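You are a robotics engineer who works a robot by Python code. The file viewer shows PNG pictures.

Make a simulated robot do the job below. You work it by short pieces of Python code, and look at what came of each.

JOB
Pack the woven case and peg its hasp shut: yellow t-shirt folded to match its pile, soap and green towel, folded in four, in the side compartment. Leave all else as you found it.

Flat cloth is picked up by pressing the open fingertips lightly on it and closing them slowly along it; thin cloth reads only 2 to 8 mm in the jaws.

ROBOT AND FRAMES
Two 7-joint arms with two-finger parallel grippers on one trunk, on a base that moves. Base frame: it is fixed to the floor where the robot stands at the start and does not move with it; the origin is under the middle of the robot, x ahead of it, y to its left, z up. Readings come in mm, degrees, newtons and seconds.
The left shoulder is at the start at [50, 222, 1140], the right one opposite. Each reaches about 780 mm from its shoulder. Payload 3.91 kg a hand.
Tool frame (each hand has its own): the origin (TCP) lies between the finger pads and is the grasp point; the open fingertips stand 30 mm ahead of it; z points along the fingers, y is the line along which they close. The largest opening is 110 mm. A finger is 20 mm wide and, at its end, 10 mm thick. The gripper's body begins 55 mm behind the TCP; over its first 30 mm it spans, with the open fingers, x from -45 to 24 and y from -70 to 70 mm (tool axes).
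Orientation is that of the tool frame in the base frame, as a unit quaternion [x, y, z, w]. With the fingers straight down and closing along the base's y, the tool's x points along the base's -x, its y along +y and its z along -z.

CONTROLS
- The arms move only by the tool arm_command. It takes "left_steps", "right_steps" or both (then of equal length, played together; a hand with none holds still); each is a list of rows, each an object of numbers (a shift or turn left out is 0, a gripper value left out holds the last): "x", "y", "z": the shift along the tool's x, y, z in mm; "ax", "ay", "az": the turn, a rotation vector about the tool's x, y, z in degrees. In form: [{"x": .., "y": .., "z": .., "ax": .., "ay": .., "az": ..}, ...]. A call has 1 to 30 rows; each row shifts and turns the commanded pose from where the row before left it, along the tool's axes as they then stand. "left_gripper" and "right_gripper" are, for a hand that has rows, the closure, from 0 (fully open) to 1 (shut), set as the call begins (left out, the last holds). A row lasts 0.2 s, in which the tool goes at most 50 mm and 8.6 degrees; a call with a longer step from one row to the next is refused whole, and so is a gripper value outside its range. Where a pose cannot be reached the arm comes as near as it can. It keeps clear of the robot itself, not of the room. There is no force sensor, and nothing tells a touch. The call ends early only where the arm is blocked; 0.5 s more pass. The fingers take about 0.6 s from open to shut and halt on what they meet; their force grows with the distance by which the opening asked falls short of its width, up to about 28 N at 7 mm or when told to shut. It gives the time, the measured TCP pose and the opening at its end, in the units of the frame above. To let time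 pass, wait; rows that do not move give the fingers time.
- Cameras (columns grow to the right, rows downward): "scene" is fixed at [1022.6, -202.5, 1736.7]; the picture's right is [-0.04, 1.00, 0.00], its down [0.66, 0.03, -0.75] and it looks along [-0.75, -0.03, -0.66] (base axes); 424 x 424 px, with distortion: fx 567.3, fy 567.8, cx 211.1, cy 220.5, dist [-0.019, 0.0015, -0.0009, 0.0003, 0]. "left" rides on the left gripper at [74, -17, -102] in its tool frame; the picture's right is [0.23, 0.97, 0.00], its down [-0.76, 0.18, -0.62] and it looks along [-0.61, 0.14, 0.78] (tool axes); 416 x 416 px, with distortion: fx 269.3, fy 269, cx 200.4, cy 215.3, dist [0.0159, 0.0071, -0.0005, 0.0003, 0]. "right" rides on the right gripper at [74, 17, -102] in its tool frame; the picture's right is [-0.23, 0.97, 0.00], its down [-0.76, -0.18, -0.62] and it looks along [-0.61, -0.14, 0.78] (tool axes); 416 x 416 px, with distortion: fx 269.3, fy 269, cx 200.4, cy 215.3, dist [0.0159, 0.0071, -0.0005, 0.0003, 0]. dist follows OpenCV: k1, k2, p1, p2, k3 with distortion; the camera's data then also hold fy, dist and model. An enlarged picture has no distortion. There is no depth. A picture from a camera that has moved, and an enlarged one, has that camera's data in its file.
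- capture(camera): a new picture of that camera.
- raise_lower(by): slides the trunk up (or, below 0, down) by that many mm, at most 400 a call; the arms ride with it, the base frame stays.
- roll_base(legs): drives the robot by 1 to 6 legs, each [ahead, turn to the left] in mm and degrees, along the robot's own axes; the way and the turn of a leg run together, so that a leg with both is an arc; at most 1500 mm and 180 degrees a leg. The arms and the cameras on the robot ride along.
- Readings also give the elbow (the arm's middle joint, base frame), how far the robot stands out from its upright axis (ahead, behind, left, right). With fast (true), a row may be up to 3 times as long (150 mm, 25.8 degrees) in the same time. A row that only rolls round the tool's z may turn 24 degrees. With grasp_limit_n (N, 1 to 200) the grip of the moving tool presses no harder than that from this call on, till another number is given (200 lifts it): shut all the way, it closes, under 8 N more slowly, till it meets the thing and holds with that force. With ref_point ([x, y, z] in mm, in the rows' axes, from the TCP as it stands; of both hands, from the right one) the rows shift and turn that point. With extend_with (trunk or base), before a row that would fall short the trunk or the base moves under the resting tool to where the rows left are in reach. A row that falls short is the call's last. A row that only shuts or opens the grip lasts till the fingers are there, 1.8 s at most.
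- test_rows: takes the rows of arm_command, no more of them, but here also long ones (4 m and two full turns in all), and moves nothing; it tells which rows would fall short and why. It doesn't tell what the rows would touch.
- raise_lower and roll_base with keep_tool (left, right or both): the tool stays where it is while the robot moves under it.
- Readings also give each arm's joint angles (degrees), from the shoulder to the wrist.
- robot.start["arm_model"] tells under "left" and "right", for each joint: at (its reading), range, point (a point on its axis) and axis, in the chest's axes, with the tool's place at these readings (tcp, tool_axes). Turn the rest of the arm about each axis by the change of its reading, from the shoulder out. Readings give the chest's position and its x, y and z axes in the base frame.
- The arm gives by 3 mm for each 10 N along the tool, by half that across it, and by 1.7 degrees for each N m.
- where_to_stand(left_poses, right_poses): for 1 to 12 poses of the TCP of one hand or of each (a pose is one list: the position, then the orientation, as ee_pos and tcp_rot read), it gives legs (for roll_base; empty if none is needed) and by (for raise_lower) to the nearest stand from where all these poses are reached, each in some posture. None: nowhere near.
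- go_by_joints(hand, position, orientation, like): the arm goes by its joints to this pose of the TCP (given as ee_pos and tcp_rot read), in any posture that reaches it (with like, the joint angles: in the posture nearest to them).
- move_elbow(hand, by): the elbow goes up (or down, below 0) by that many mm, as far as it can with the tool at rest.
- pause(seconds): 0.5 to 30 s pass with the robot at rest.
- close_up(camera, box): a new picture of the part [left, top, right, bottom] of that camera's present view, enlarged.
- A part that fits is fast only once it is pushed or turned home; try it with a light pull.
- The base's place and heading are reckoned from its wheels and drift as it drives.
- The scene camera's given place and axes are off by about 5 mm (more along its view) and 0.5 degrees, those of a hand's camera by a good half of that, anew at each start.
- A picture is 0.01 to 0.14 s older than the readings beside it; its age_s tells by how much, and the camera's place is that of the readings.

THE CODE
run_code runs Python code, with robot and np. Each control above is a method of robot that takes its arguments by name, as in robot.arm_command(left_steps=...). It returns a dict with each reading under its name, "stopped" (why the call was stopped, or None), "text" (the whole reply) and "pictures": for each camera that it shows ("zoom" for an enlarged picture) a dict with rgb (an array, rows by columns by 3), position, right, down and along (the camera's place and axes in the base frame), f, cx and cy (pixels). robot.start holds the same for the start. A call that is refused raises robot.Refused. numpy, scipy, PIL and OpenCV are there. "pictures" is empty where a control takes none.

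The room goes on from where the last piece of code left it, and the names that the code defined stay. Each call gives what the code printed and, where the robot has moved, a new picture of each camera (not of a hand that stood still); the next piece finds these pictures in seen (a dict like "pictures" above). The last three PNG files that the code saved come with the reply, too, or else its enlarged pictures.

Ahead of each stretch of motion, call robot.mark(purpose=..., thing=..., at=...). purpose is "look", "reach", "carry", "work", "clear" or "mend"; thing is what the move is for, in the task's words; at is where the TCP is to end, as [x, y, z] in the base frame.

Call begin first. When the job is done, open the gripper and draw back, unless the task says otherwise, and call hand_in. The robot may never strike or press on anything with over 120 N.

Request:
begin()

```text
The code runs in /workdir/runs/start0.
t: 0.0
left_ee_pos: [339.3, -38.2, 1347.5]
left_tcp_rot: [-0.001, 1.0, -0.001, 0.0]
left_opening: 109.9
left_joint angles: [153.5, -7.6, -113.0, 45.1, -23.7, 115.2, -125.0]
left_elbow: [187.6, 165.6, 1398.2]
right_ee_pos: [241.5, -242.1, 1334.1]
right_tcp_rot: [0.0, 1.0, 0.0, 0.0]
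right_opening: 110.0
right_joint angles: [6.6, 143.1, 40.6, 93.6, -24.7, 115.2, -142.0]
right_elbow: [37.4, -389.8, 1385.8]
trunk travel left (down, up): [-382.0, 100.0]
robot x, y, heading: [2.2, -1.4, 0.1]
stands out: [387.0, 293.0, 293.0, 465.0]
chest position: [-0.7, 0.2, 1139.5]
chest axes: [[1.0, 0.0, 0.0], [0.0, 1.0, 0.0], [0.0, 0.0, 1.0]]
at 0 s; pictures: scene, right, left
```

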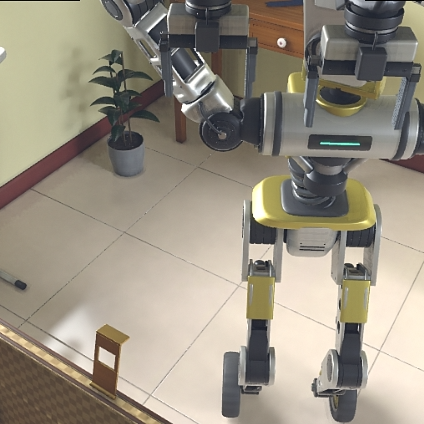

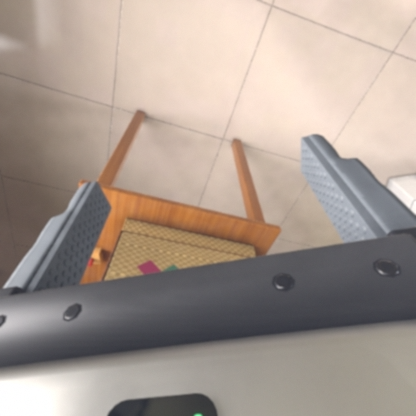

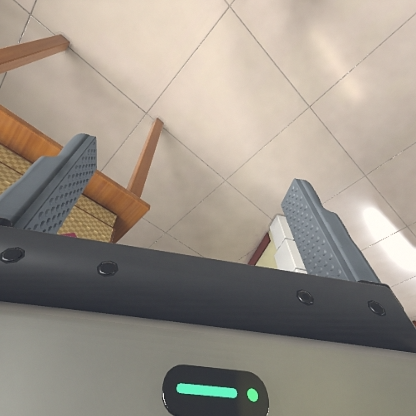

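```python
import cv2, json
from PIL import Image
print(robot.start.keys())
for k,v in robot.start.items():
    if k not in('pictures','text'): print(k, v)
for c,p in robot.start['pictures'].items():
    print(c,{k:v for k,v in p.items() if k!='rgb'})
    Image.fromarray(p['rgb']).resize((1248,1248),Image.BICUBIC).save(f'{c}_0.png')
```

```text
dict_keys(['stopped', 'text', 't', 'left_ee_pos', 'left_tcp_rot', 'left_opening', 'left_joint angles', 'left_elbow', 'right_ee_pos', 'right_tcp_rot', 'right_opening', 'right_joint angles', 'right_elbow', 'trunk travel left (down, up)', 'robot x, y, heading', 'stands out', 'chest position', 'chest axes', 'pictures', 'arm_model'])
stopped None
t 0.0
left_ee_pos [339.3, -38.2, 1347.5]
left_tcp_rot [-0.001, 1.0, -0.001, 0.0]
left_opening 109.9
left_joint angles [153.5, -7.6, -113.0, 45.1, -23.7, 115.2, -125.0]
left_elbow [187.6, 165.6, 1398.2]
right_ee_pos [241.5, -242.1, 1334.1]
right_tcp_rot [0.0, 1.0, 0.0, 0.0]
right_opening 110.0
right_joint angles [6.6, 143.1, 40.6, 93.6, -24.7, 115.2, -142.0]
right_elbow [37.4, -389.8, 1385.8]
trunk travel left (down, up) [-382.0, 100.0]
robot x, y, heading [2.2, -1.4, 0.1]
stands out [387.0, 293.0, 293.0, 465.0]
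chest position [-0.7, 0.2, 1139.5]
chest axes [[1.0, 0.0, 0.0], [0.0, 1.0, 0.0], [0.0, 0.0, 1.0]]
arm_model {'left': {'at': [153.54, -7.61, -112.95, 45.06, -23.65, 115.16, -124.98], 'range': [[-66.0, 170.0], [-23.0, 147.0], [-147.0, 147.0], [2.0, 144.0], [-164.0, 164.0], [-115.0, 115.0], [-172.0, 172.0]], 'point': [[50.0, 157.8, 0.0], [50.0, 222.2, 0.0], [89.4, 210.4, 79.2], [187.3, 164.6, 258.4], [237.4, 107.4, 314.3], [339.3, -37.4, 397.8], [339.3, -37.6, 342.8]], 'axis': [[0.0, -1.0, 0.0], [-0.8953, 0.0, 0.4455], [-0.4416, 0.1325, -0.8874], [0.8474, 0.3865, -0.364], [-0.5206, 0.7397, -0.4265], [0.8181, 0.5751, -0.0012], [0.0001, 0.002, 1.0]], 'slides': [False, False, False, False, False, False, False], 'tcp': [339.3, -37.8, 207.8], 'tool_axes': [[-1.0, -0.0022, 0.0001], [-0.0022, 1.0, -0.002], [-0.0001, -0.002, -1.0]]}, 'right': {'at': [6.6, 143.05, 40.63, 93.57, -24.7, 115.16, -141.99], 'range': [[-66.0, 170.0], [-23.0, 147.0], [-147.0, 147.0], [2.0, 144.0], [-164.0, 164.0], [-115.0, 115.0], [-172.0, 172.0]], 'point': [[50.0, -157.8, 0.0], [50.0, -222.2, 0.0], [41.8, -275.9, 70.9], [36.8, -390.7, 245.8], [101.6, -350.8, 301.5], [241.3, -241.7, 384.8], [241.3, -241.7, 329.8]], 'axis': [[0.0, -1.0, 0.0], [-0.9934, 0.0, -0.115], [-0.0919, -0.6011, 0.7939], [-0.6993, 0.6066, 0.3783], [0.7133, 0.5567, 0.4258], [-0.6154, 0.7883, 0.0001], [0.0004, 0.0005, -1.0]], 'slides': [False, False, False, False, False, False, False], 'tcp': [241.4, -241.6, 194.8], 'tool_axes': [[-1.0, 0.0005, -0.0004], [0.0005, 1.0, 0.0005], [0.0004, 0.0005, -1.0]]}}
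scene {'position': array([1022.6, -202.5, 1736.7]), 'right': array([-0.0383,  0.9993,  0.    ]), 'down': array([ 0.6587,  0.0253, -0.7519]), 'along': array([-0.7514, -0.0288, -0.6592]), 'f': 567.3, 'cx': 211.1, 'cy': 220.5, 'fy': 567.8, 'dist': array([-0.019 ,  0.0015, -0.0009,  0.0003,  0.    ]), 'model': 'radial', 'age_s': 0.034}
right {'position': array([ 168.1, -225.5, 1437.3]), 'right': array([ 0.2275,  0.9738, -0.001 ]), 'down': array([ 0.761 , -0.1771,  0.624 ]), 'along': array([ 0.6075, -0.1427, -0.7814]), 'f': 269.3, 'cx': 200.4, 'cy': 215.3, 'fy': 269.0, 'dist': array([ 0.0159,  0.0071, -0.0005,  0.0003,  0.    ]), 'model': 'radial', 'age_s': 0.037}
left {'position': array([ 265.9,  -54.7, 1449.8]), 'right': array([-0.2294,  0.9734, -0.0012]), 'down': array([0.7614, 0.1801, 0.6226]), 'along': array([ 0.6063,  0.142 , -0.7825]), 'f': 269.3, 'cx': 200.4, 'cy': 215.3, 'fy': 269.0, 'dist': array([ 0.0159,  0.0071, -0.0005,  0.0003,  0.    ]), 'model': 'radial', 'age_s': 0.025}
at 0 s; pictures: scene_0.png, right_0.png, left_0.png
```

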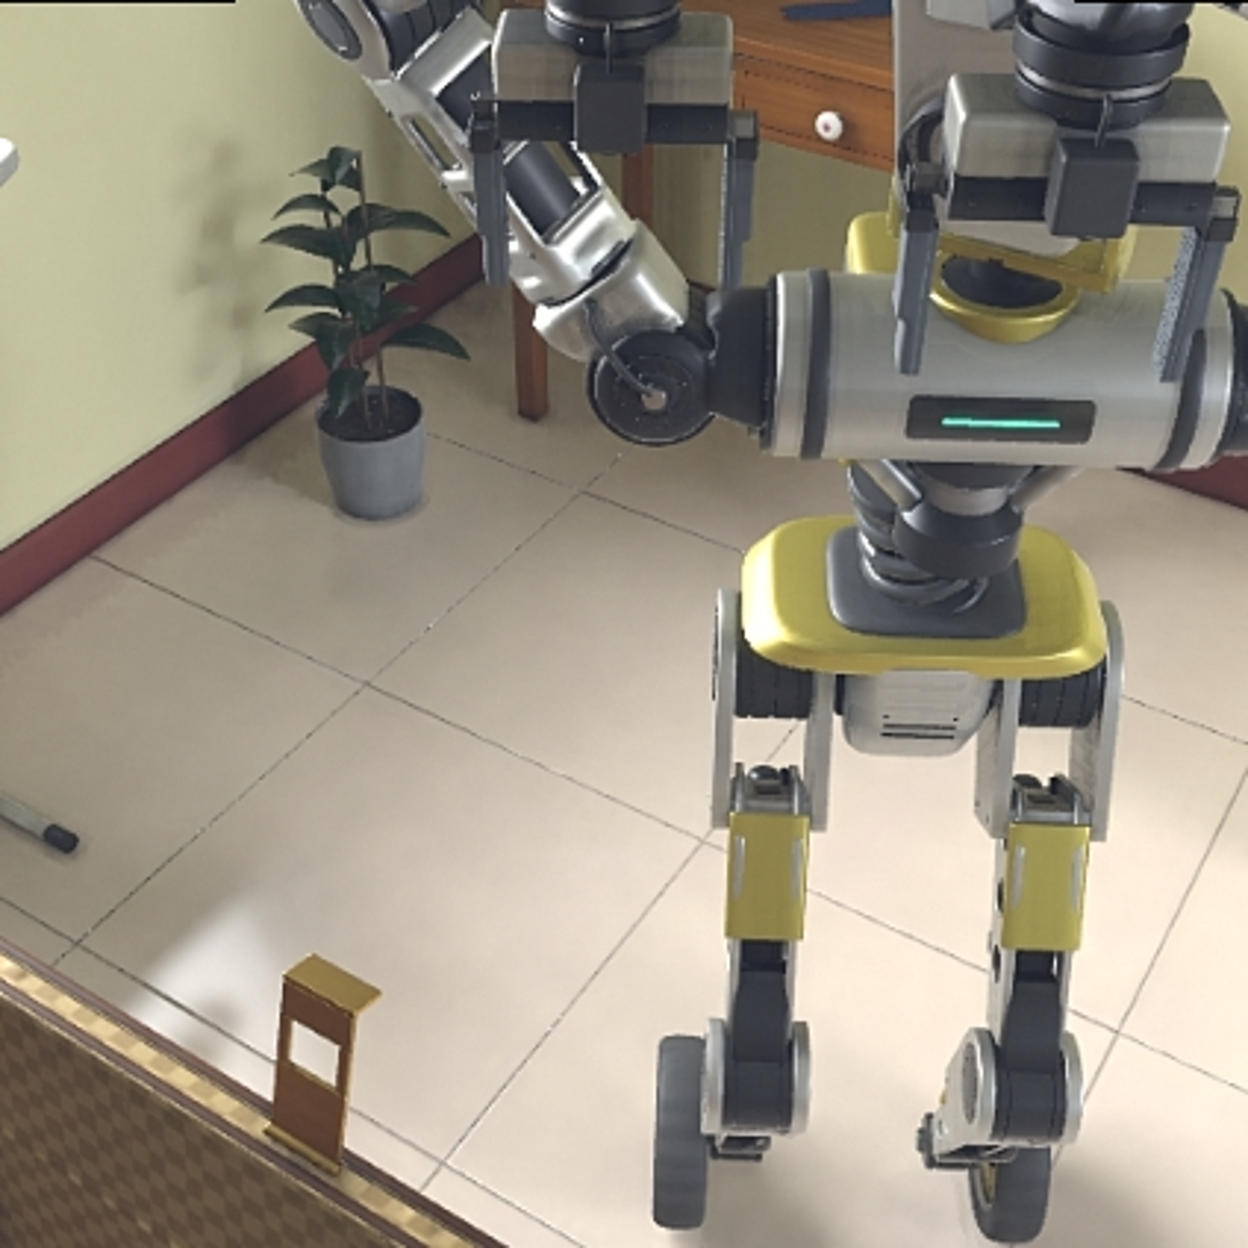

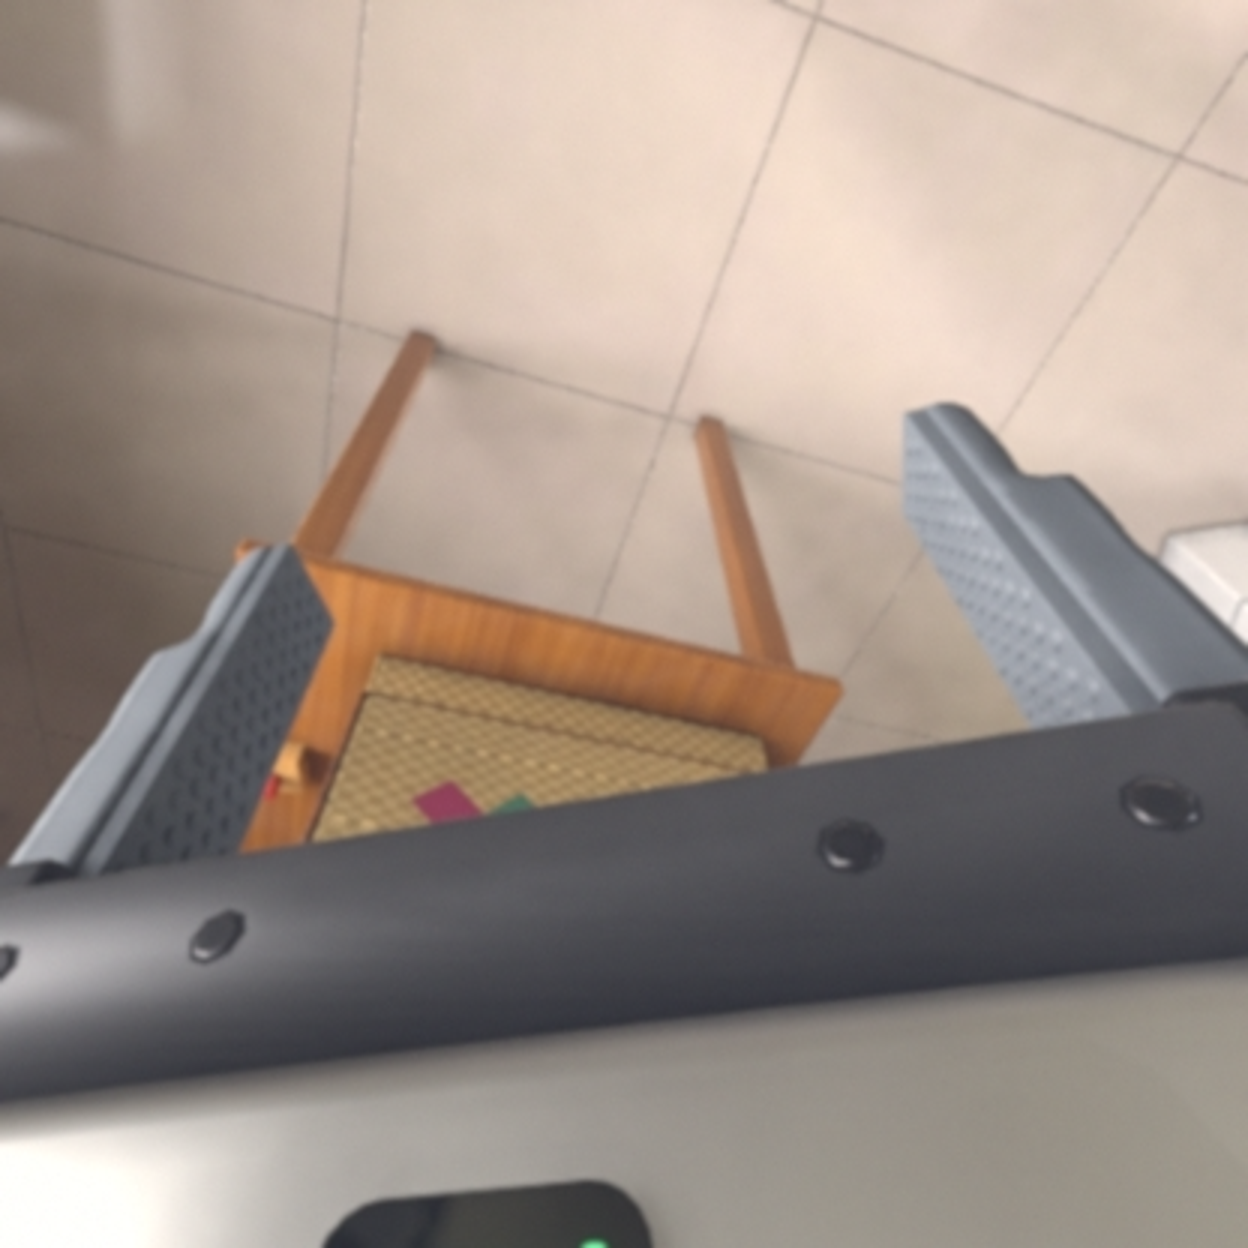

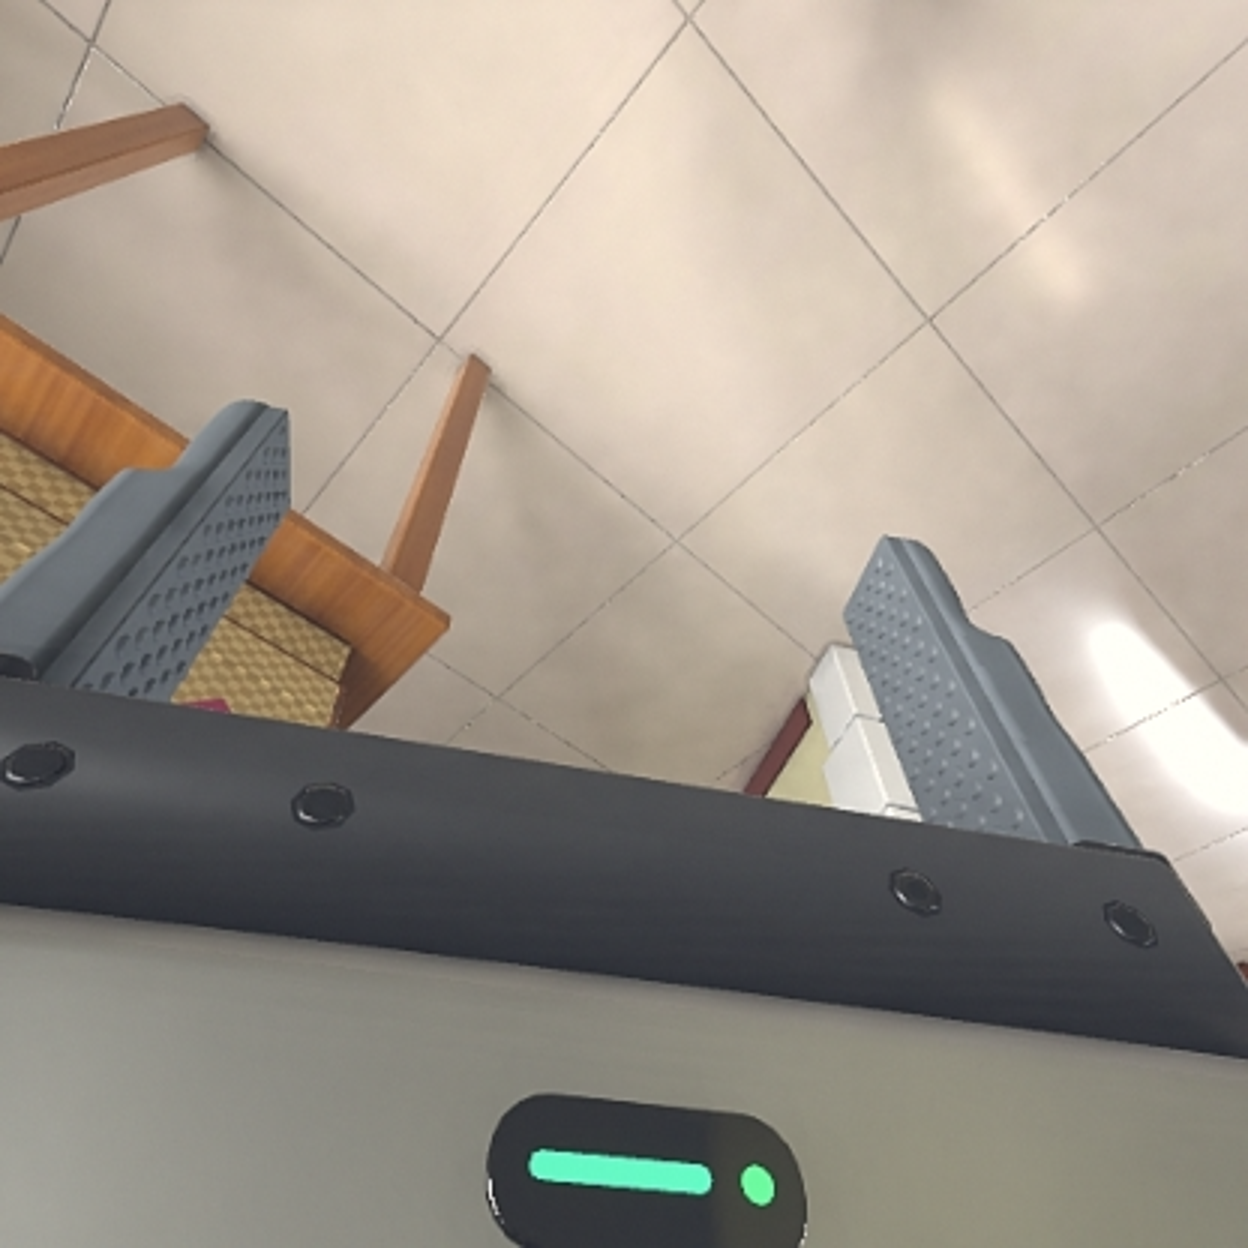

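```python
from scipy.spatial.transform import Rotation as R
def ray(p,u,v):
    K=np.array([[p['f'],0,p['cx']],[0,p.get('fy',p['f']),p['cy']],[0,0,1]])
    d=p.get('dist',None)
    if d is not None:
        xy=cv2.undistortPoints(np.array([[[u,v]]],float),K,np.array(d,float))[0,0]
    else:
        xy=[(u-p['cx'])/p['f'],(v-p['cy'])/p.get('fy',p['f'])]
    r=np.array(p['along'])+xy[0]*np.array(p['right'])+xy[1]*np.array(p['down'])
    return np.array(p['position'],float), r/np.linalg.norm(r)
def onz(p,u,v,z):
    o,r=ray(p,u,v); return o+r*(z-o[2])/r[2]
def tri(*obs):
    A=np.zeros((3,3));b=np.zeros(3);rs=[]
    for p,u,v in obs:
        o,r=ray(p,u,v);M=np.eye(3)-np.outer(r,r);A+=M;b+=M@o;rs.append((o,r))
    X=np.linalg.solve(A,b)
    return X,[float(np.linalg.norm(np.cross(X-o,r))) for o,r in rs]
def proj(p,X):
    X=np.atleast_2d(np.array(X,float))-np.array(p['position'])
    c=np.stack([X@p['right'],X@p['down'],X@p['along']],1)
    K=np.array([[p['f'],0,p['cx']],[0,p.get('fy',p['f']),p['cy']],[0,0,1]])
    d=p.get('dist',None)
    d=np.zeros(5) if d is None else np.array(d,float)
    return cv2.projectPoints(c,np.zeros(3),np.zeros(3),K,d)[0][:,0]
np.set_printoptions(precision=1,suppress=True)
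P0=robot.start['pictures'];S,Rr,L=P0['scene'],P0['right'],P0['left']
print('legs',onz(Rr,141,113,0),onz(Rr,236,141,0),onz(L,64,39,0),onz(L,160,121,0))
print('table corner',tri((Rr,280,229),(L,150,207)))
print('case corner',tri((Rr,255,246),(L,117,216)))
print('white',onz(L,278,216,0),onz(Rr,390,178,0))
for z in (1000,1100,1200,1300): print(z,onz(S,102,384,z),onz(S,0,322,z),onz(S,165,423,z))
print('pen thing',onz(S,20,285,0),'plant',onz(S,127,172,0))
```

```text
legs [ 548.3 -634.7    0. ] [ 812.9 -173.4    0. ] [ 546.4 -618.8    0. ] [ 808.9 -151.3    0. ]
table corner (array([825.1, -97.6, 740.5]), [4.854776071847545, 4.8547760718474064])
case corner (array([ 854.7, -192.7,  776. ]), [1.9863869259279099, 1.9863869259278433])
white [1272.4  729.4   -0. ] [1264.4  702.2    0. ]
1000 [ 557.2 -382.6 1000. ] [ 448.6 -571.3 1000. ] [ 615.9 -282.9 1000. ]
1100 [ 620.3 -358.2 1100. ] [ 526.5 -521.2 1100. ] [ 671.1 -271.9 1100. ]
1200 [ 683.5 -333.7 1200. ] [ 604.5 -471.2 1200. ] [ 726.3 -261.  1200. ]
1300 [ 746.7 -309.3 1300. ] [ 682.4 -421.1 1300. ] [ 781.5 -250.1 1300. ]
pen thing [ -523.9 -1050.      0. ] plant [-1318.4  -725.5     0. ]
at 0 s; pictures: none, as the robot has not moved
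```

```python
from scipy.spatial.transform import Slerp
ST={'r':robot.start}
def upd(r):
    ST['r']={**ST['r'],**{k:v for k,v in r.items() if k!='pictures'}}
    return r
def pose(h):
    r=ST['r']; return np.array(r[h+'_ee_pos'],float), R.from_quat(r[h+'_tcp_rot'])
DOWN=R.from_quat([0,1,0,0])
def ori(yaw=0,pitch=0,roll=0):
    # fingers down; pitch>0 tips the fingers forward (towards heading yaw); roll>0 tips them to the left
    return R.from_euler('z',yaw,degrees=True)*R.from_euler('x',roll,degrees=True)*R.from_euler('y',-pitch,degrees=True)*DOWN
def rows_from(poses):
    out=[]
    for (p0,r0),(p1,r1) in zip(poses[:-1],poses[1:]):
        d=r0.inv().apply(p1-p0); w=np.degrees((r0.inv()*r1).as_rotvec())
        out.append(dict(x=float(d[0]),y=float(d[1]),z=float(d[2]),ax=float(w[0]),ay=float(w[1]),az=float(w[2])))
    return out
def seg(a,b,n):
    sl=Slerp([0,1],R.concatenate([a[1],b[1]]))
    return [(a[0]+(b[0]-a[0])*t, sl(t)) for t in np.arange(1,n+1)/n]
def nrows(a,b,v=45,w=8):
    return max(1,int(np.ceil(max(np.linalg.norm(b[0]-a[0])/v, np.degrees((a[1].inv()*b[1]).magnitude())/w)-1e-6)))
def plan(left=None,right=None,v=45,w=8,start=None):
    W={h:[(np.array(p,float),r) for p,r in x] for h,x in (('left',left),('right',right)) if x}
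    cur={h:[(start or {}).get(h) or pose(h)] for h in W}
    n=len(next(iter(W.values())))
    vs=v if hasattr(v,'__len__') else [v]*n
    for i in range(n):
        k=max(nrows(cur[h][-1],W[h][i],vs[i],w) for h in W)
        for h in W: cur[h]+=seg(cur[h][-1],W[h][i],k)
    return cur
def show(r):
    print('t',r.get('t'),'stopped',r.get('stopped'))
    for h in('left','right'):
        if h+'_ee_pos' in r: print(' ',h,r[h+'_ee_pos'],r[h+'_tcp_rot'],'open',r[h+'_opening'],'J',r.get(h+'_joint angles'),'elb',r.get(h+'_elbow'))
    print('  base',r.get('robot x, y, heading'),'chest',r.get('chest position'),'out',r.get('stands out'))
def test(left=None,right=None,**k):
    cur=plan(left,right,**k)
    r=robot.test_rows(**{h+'_steps':rows_from(cur[h]) for h in cur}); print(r['text']); return r
def move(left=None,right=None,v=45,w=8,lg=None,rg=None,quiet=False,start=None,**kw):
    cur=plan(left,right,v,w,start); rows={h:rows_from(cur[h]) for h in cur}
    n=len(next(iter(rows.values())))
    for i in range(0,n,30):
        a={h+'_steps':rows[h][i:i+30] for h in rows}
        if lg is not None: a['left_gripper']=lg
        if rg is not None: a['right_gripper']=rg
        r=upd(robot.arm_command(**a,**kw))
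        if r['stopped']: break
    if not quiet or r['stopped']: show(r)
    return r
tl=[([360,60,1420],ori(-20,32))]; trr=[([290,-300,1420],ori(-30,32))]
test(tl,trr)
```

```text
every row is in reach
at 0 s; pictures: scene
```

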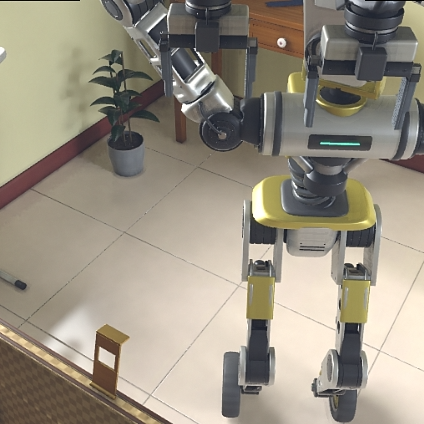

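```python
robot.mark(purpose='look',thing='woven case and table',at=[360,60,1420])
r=move(tl,trr)
def big(p,name,s=3,flip=True):
    im=Image.fromarray(p['rgb']); im=im.resize((im.width*s,im.height*s),Image.BICUBIC)
    im.save(name)
print(r['pictures'].keys())
P1={c:robot.capture(camera=c)['pictures'][c] for c in('left','right')}
for c in P1: big(P1[c],c+'_1.png')
```

```text
t 1.7 stopped None
  left [360.1, 60.6, 1421.7] [0.166, 0.947, -0.049, 0.271] open 109.9 J [160.0, 18.5, -100.4, 68.1, -49.2, 98.1, -144.6] elb [150.9, 299.4, 1410.5]
  right [289.7, -298.4, 1423.2] [0.249, 0.928, -0.072, 0.266] open 110.0 J [9.0, 146.6, 43.1, 81.2, -52.8, 110.4, -128.6] elb [23.5, -377.5, 1396.1]
  base [2.2, -1.4, 0.1] chest [-0.6, 0.3, 1139.8] out [404.0, 293.0, 367.0, 449.0]
dict_keys([])
at 2 s; pictures: scene, right, left, left_1.png, right_1.png
```

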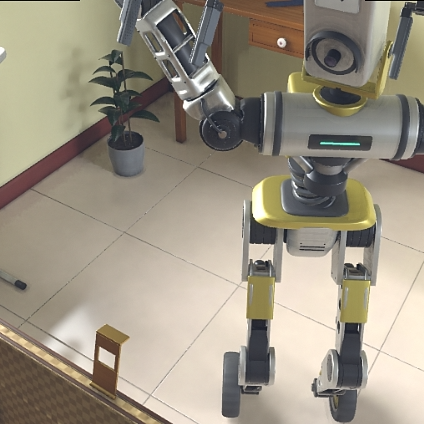

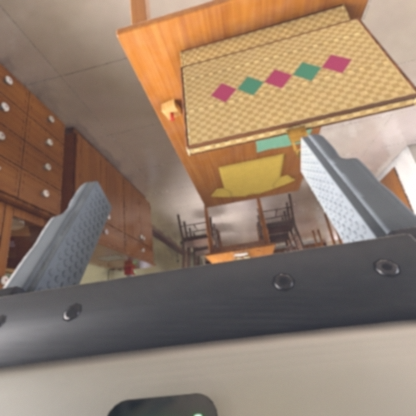

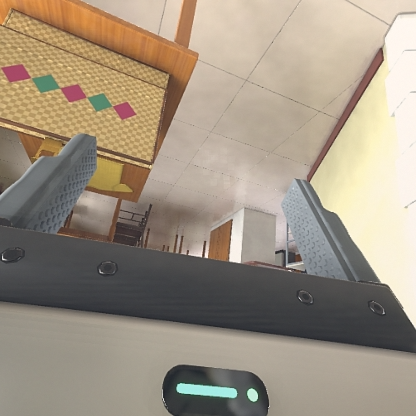

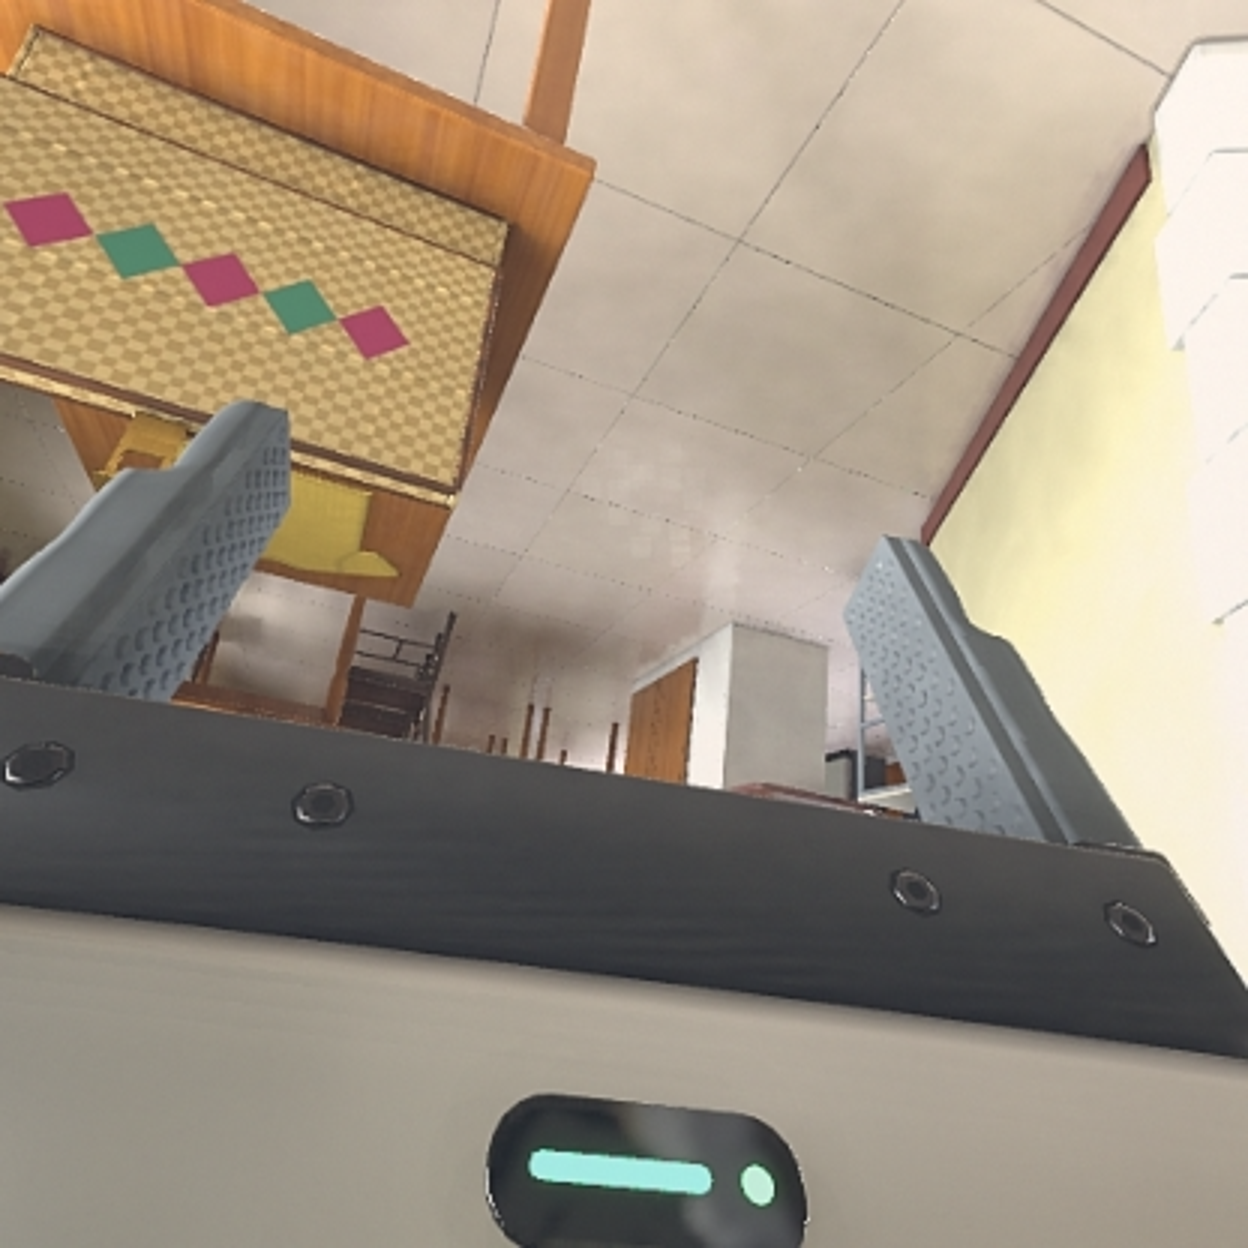

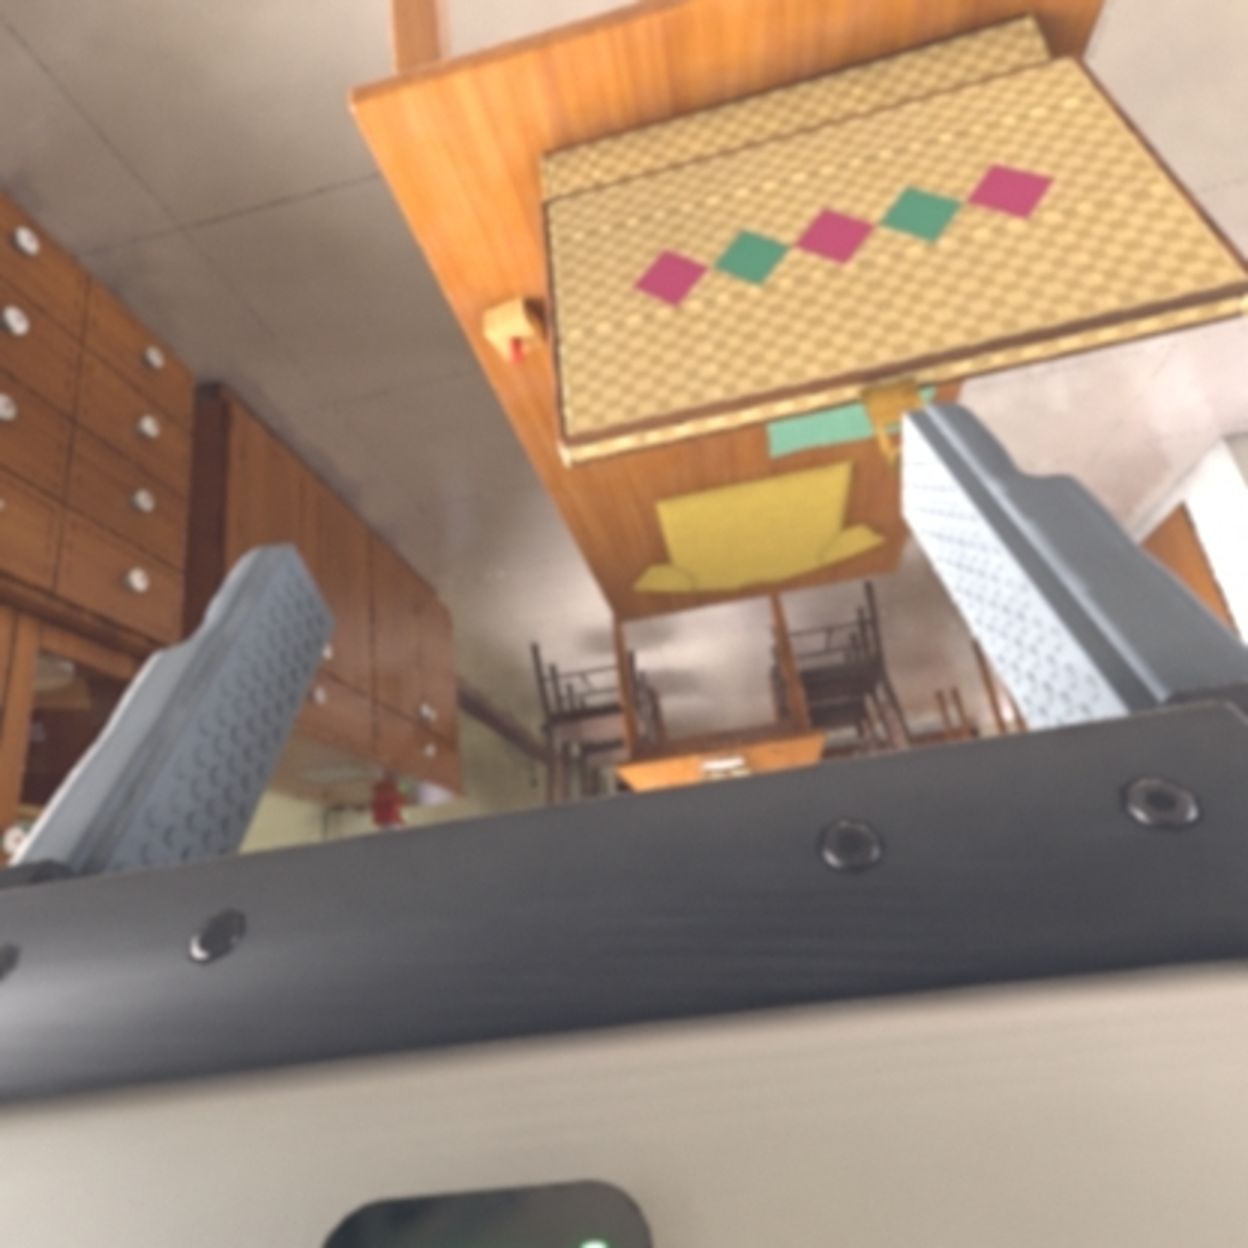

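```python
L1,R1=P1['left'],P1['right']
def q(x,y): return ((x+.5)/3-.5,(y+.5)/3-.5)
print('near left corner',tri((Rr,*q(840,683)),(L,*q(450,620)),(L1,*q(595,163))))
print('near right corner',tri((Rr,*q(240,548)),(R1,*q(352,98))))
print('far left',tri((L1,*q(412,606)),(R1,*q(897,570))))
print('lid tl',tri((L1,*q(455,500)),(R1,*q(1247,300))))
print('case bl',tri((L1,*q(510,224)),(R1,*q(1033,17))),'br',tri((L1,*q(37,27)),(R1,*q(542,153))))
print('hinge l',tri((L1,*q(502,266)),(R1,*q(1075,57))))
print('dia',tri((L1,*q(374,332)),(R1,*q(1011,190))),tri((L1,*q(220,279)),(R1,*q(834,236))),tri((L1,*q(49,219)),(R1,*q(671,278))))
print('sleeve',tri((L1,*q(398,575)),(R1,*q(884,541))))
for z in (740,760):
    print(z,[onz(R1,*q(*a),z) for a in [(352,98),(615,620),(897,570),(657,502),(853,463),(635,588),(884,541),(767,426),(772,457),(935,390),(515,345)]])
print('cabinet',[onz(R1,*q(*a),0) for a in [(0,195),(195,372),(220,385),(445,600),(460,690)]])
print('wall',[onz(L1,*q(*a),0) for a in [(1195,38),(1145,145),(922,530),(735,622),(455,615)]])
print('chairs',[onz(R1,*q(*a),0) for a in [(535,645),(870,583),(775,595)]])
```

```text
near left corner (array([ 809.2, -100.3,  753.6]), [2.607451638725308, 4.820360779630905, 2.2600956322822707])
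near right corner (array([ 438.8, -586.4,  877.4]), [2.420329609213982, 2.4203296092139204])
far left (array([1976.9, -758.2,  751. ]), [1.194955931695418, 1.1949559316956384])
lid tl (array([ 783.2, -161.1, 1151.3]), [0.9546406685304383, 0.9546406685307852])
case bl (array([ 852.2, -196.9,  778.8]), [1.6716832649603799, 1.6716832649606026]) br (array([ 638.8, -571.8,  774.4]), [4.430559745382654, 4.430559745382649])
hinge l (array([ 827.6, -184. ,  864. ]), [0.4616522476800606, 0.4616522476801017])
dia (array([ 748.6, -248.8, 1011.7]), [1.777125316233138, 1.777125316233244]) (array([ 689.9, -354.7, 1010.7]), [2.1552488915572106, 2.1552488915572656]) (array([ 633.5, -461.1, 1007.9]), [2.392697535395172, 2.392697535395095])
sleeve (array([1768.6, -705.7,  764.8]), [1.307840219644834, 1.3078402196447372])
740 [array([ 495.6, -666.8,  740. ]), array([ 1650.7, -1337.5,   740. ]), array([2000.8, -765.4,  740. ]), array([1284.7, -926.6,  740. ]), array([1463.4, -629.2,  740. ]), array([ 1545.1, -1188.8,   740. ]), array([1820.4, -721.7,  740. ]), array([1241.3, -673. ,  740. ]), array([1327.3, -713.2,  740. ]), array([1371.1, -452.6,  740. ]), array([ 816.6, -799.4,  740. ])]
760 [array([ 487.5, -654.7,  760. ]), array([ 1611. , -1307.1,   760. ]), array([1951.5, -750.6,  760. ]), array([1254.9, -907.5,  760. ]), array([1428.8, -618.1,  760. ]), array([ 1508.2, -1162.5,   760. ]), array([1776. , -708.1,  760. ]), array([1212.7, -660.8,  760. ]), array([1296.4, -699.9,  760. ]), array([1339. , -446.4,  760. ]), array([ 799.7, -783.7,  760. ])]
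cabinet [array([  437.7, -1728.3,     0. ]), array([  903. , -1979.4,     0. ]), array([  969.3, -1987.9,     0. ]), array([ 2286.1, -2727.8,     0. ]), array([ 3145.5, -3671.8,     0. ])]
wall [array([1256.4,  700. ,    0. ]), array([1435.6,  707.3,    0. ]), array([2848.7,  615.9,    0. ]), array([3765.1,  -23.7,    0. ]), array([ 3880.7, -1441.4,     0. ])]
chairs [array([ 3015.4, -2915.8,     0. ]), array([ 3857. , -1458.9,     0. ]), array([ 3565. , -1817.3,     0. ])]
at 2 s; pictures: none, as the robot has not moved
```

```python
z1=robot.close_up(camera='right',box=[150,90,320,260])
z2=robot.close_up(camera='right',box=[0,30,230,260])
print(z1['pictures']['zoom']['rgb'].shape,{k:v for k,v in z1['pictures']['zoom'].items() if k!='rgb'})
```

```text
(416, 416, 3) {'position': array([ 198.2, -226.3, 1471.3]), 'right': array([0.7, 0.7, 0.1]), 'down': array([ 0.2, -0.3,  0.9]), 'along': array([ 0.7, -0.6, -0.3]), 'f': 660.6, 'cx': 123.6, 'cy': 306.1, 'age_s': 0.033}
at 2 s; pictures: 008_zoom.png, 009_zoom.png
```

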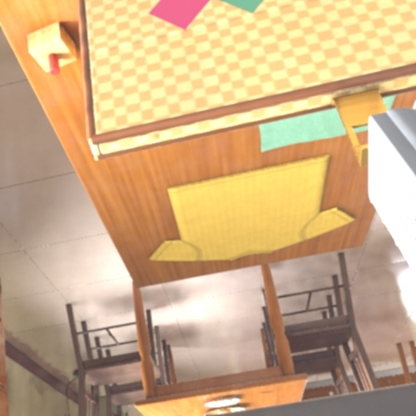

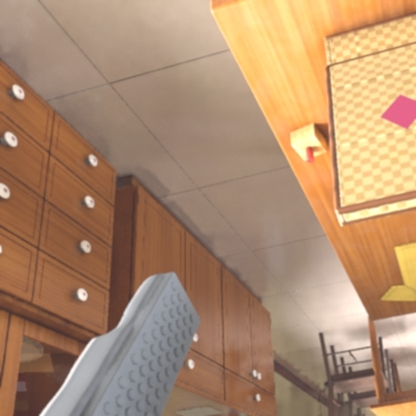

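```python
TO=np.array([812.,-99.]); TH=np.radians(-29.6)
def e12(): return np.array([np.cos(TH),np.sin(TH)]),np.array([np.sin(TH),-np.cos(TH)])
def T2B(u,w,z=None):
    e1,e2=e12(); p=TO+u*e1+w*e2
    return p if z is None else np.array([p[0],p[1],z])
def B2T(p):
    e1,e2=e12(); d=np.array(p[:2])-TO
    return np.array([d@e1,d@e2]+([p[2]] if len(p)>2 else []))
def simlegs(legs,s=None,n=20):
    x,y,h=s if s is not None else ST['r']['robot x, y, heading']; out=[]
    for d,a in legs:
        for i in range(n):
            hm=np.radians(h+a/n/2); x+=d/n*np.cos(hm); y+=d/n*np.sin(hm); h+=a/n; out.append((x,y,h))
    return np.array(out)
from scipy.optimize import least_squares
def f(p):
    o=simlegs([[p[0],50],[p[1],-79.7],[p[2],0]]); t=B2T(o[-1,:2]); return [t[0]-150,t[1]+380,(p[0]-250)*.05]
s=least_squares(f,[250,800,200]).x; print(s)
legs=[[s[0],50],[s[1],-79.7],[s[2],0]]
o=simlegs(legs)
for p in o[::5]: print(p,B2T(p[:2]),np.linalg.norm(p[:2]-TO).round(),np.linalg.norm(p[:2]-[1256,700]).round())
test(right=[([290,-400,1400],ori(-100,3))])
```

```text
[250.  842.5 166.3]
[14.7 -1.1  2.6] [-741.6  308.7] 803.0 1426.0
[76.3  8.5 15.1] [-692.8  269.9] 743.0 1367.0
[134.4  31.2  27.6] [-653.5  221.5] 690.0 1306.0
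[186.2  65.9  40.1] [-625.6  165.7] 647.0 1244.0
[249.6 132.7  46.1] [-603.4   76.3] 608.0 1155.0
[418.9 256.3  26.2] [-517.3 -114.8] 530.0 947.0
[620.1 314.9   6.3] [-371.3 -265.1] 456.0 743.0
[829.3 301.4 -13.7] [-182.7 -356.7] 401.0 584.0
[992.7 235.4 -29.6] [  -8. -380.] 380.0 534.0
[1028.9  214.8  -29.6] [  33.6 -380. ] 381.0 536.0
[1065.   194.3  -29.6] [  75.1 -380. ] 387.0 541.0
[1101.2  173.7  -29.6] [ 116.7 -380. ] 398.0 549.0
right hand would fall short: row 3, 4, 5, 6, 7, 8, 9, 10 (row 3: joint 2, 6 at its end (1 is at the shoulder); short by 7.0 mm and 6.0 degrees; the last pose is in reach with the trunk moved by 50.0 mm; with extend_with the robot looks for a place from which the rows are in reach)
at 2 s; pictures: scene
```

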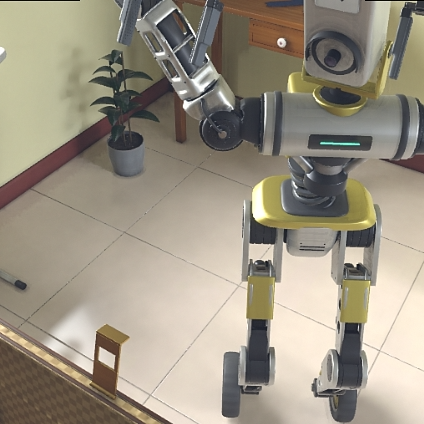

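```python
AM=robot.start['arm_model']
def fk(h,qd,full=False):
    m=AM[h]; Rm=np.eye(3); t=np.zeros(3); pts=[]
    for i in range(7):
        a=np.array(m['axis'][i]);a=a/np.linalg.norm(a); p=np.array(m['point'][i])
        pts.append(Rm@p+t)
        Ri=cv2.Rodrigues(a*np.radians(qd[i]-m['at'][i]))[0]
        t=t+Rm@(p-Ri@p); Rm=Rm@Ri
    P=Rm@np.array(m['tcp'])+t; A=Rm@np.array(m['tool_axes']).T
    return (P,A,np.array(pts)) if full else (P,A)
for h in('left','right'):
    P,A,pts=fk(h,ST['r'][h+'_joint angles'],True); print(P+ST['r']['chest position'],R.from_matrix(A).as_quat()*100,pts[3]+ST['r']['chest position'])
    print(np.linalg.norm(pts[3]-pts[1]),np.linalg.norm(pts[5]-pts[3]),np.linalg.norm(P-pts[5]))
for p,o_ in (([270,-400,1320],ori(-100,5)),([230,-380,1320],ori(-95,8)),([300,-350,1300],ori(-95,8))):
    test(right=[(p,o_)])
```

```text
[ 358.5   61.4 1420.8] [16.7 94.7 -4.8 27.1] [ 151.4  298.3 1409.6]
298.22750065648665 288.68688416210136 190.0004257822137
[ 289.4 -299.2 1423.3] [24.8 92.8 -7.1 26.7] [  23.7 -374.3 1394.9]
298.3020323139167 288.6912966697084 190.00005357458843
every row is in reach
every row is in reach
every row is in reach
at 2 s; pictures: scene
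```

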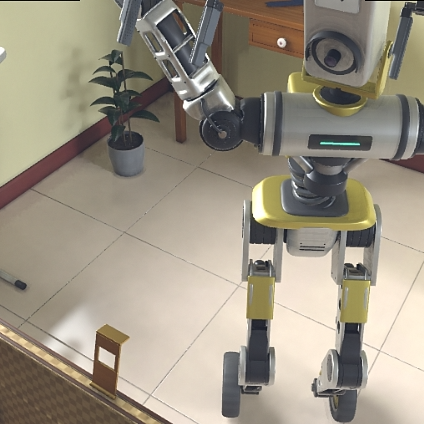

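```python
robot.mark(purpose='look',thing='inside of the woven case',at=[300,-350,1300])
r=move([([400,100,1320],ori(-35,18))],[([300,-350,1310],ori(-95,6))])
robot.mark(purpose='reach',thing='yellow t-shirt',at=[1200,-240,1310])
r=upd(robot.roll_base(legs=[[250,50],[842,-79.7],[166,0]])); show(r)
def cap(c): return robot.capture(camera=c)['pictures'][c]
def zoom(c,box): return robot.close_up(camera=c,box=[int(b) for b in box])['pictures']['zoom']
P2={c:cap(c) for c in('left','right')}
for c in P2: big(P2[c],c+'_2.png')
```

```text
t 4.0 stopped None
  left [399.4, 101.2, 1318.3] [0.295, 0.943, -0.046, 0.147] open 109.9 J [147.1, 27.4, -101.4, 78.8, -48.5, 97.7, -159.7] elb [200.1, 342.1, 1368.4]
  right [299.7, -351.4, 1308.4] [0.737, 0.674, -0.037, 0.034] open 110.0 J [5.5, 141.5, 22.9, 88.1, -40.7, 112.9, -69.5] elb [42.3, -399.3, 1377.9]
  base [2.2, -1.4, 0.1] chest [-0.7, 0.3, 1139.9] out [452.0, 293.0, 410.0, 472.0]
t 12.3 stopped None
  left [1549.4, 88.1, 1318.7] [0.516, 0.843, -0.08, 0.133] open 109.9 J [147.1, 27.5, -101.2, 79.1, -48.7, 97.6, -159.5] elb [1490.1, 396.0, 1370.8]
  right [1245.4, -263.6, 1307.6] [0.878, 0.476, -0.045, 0.026] open 110.0 J [5.6, 141.5, 22.9, 88.2, -40.8, 112.9, -69.6] elb [999.6, -186.8, 1374.6]
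  base [1147.7, 185.7, -28.3] chest [1148.7, 188.7, 1139.9] out [451.0, 293.0, 411.0, 472.0]
at 12 s; pictures: scene, right, left, left_2.png, right_2.png
```

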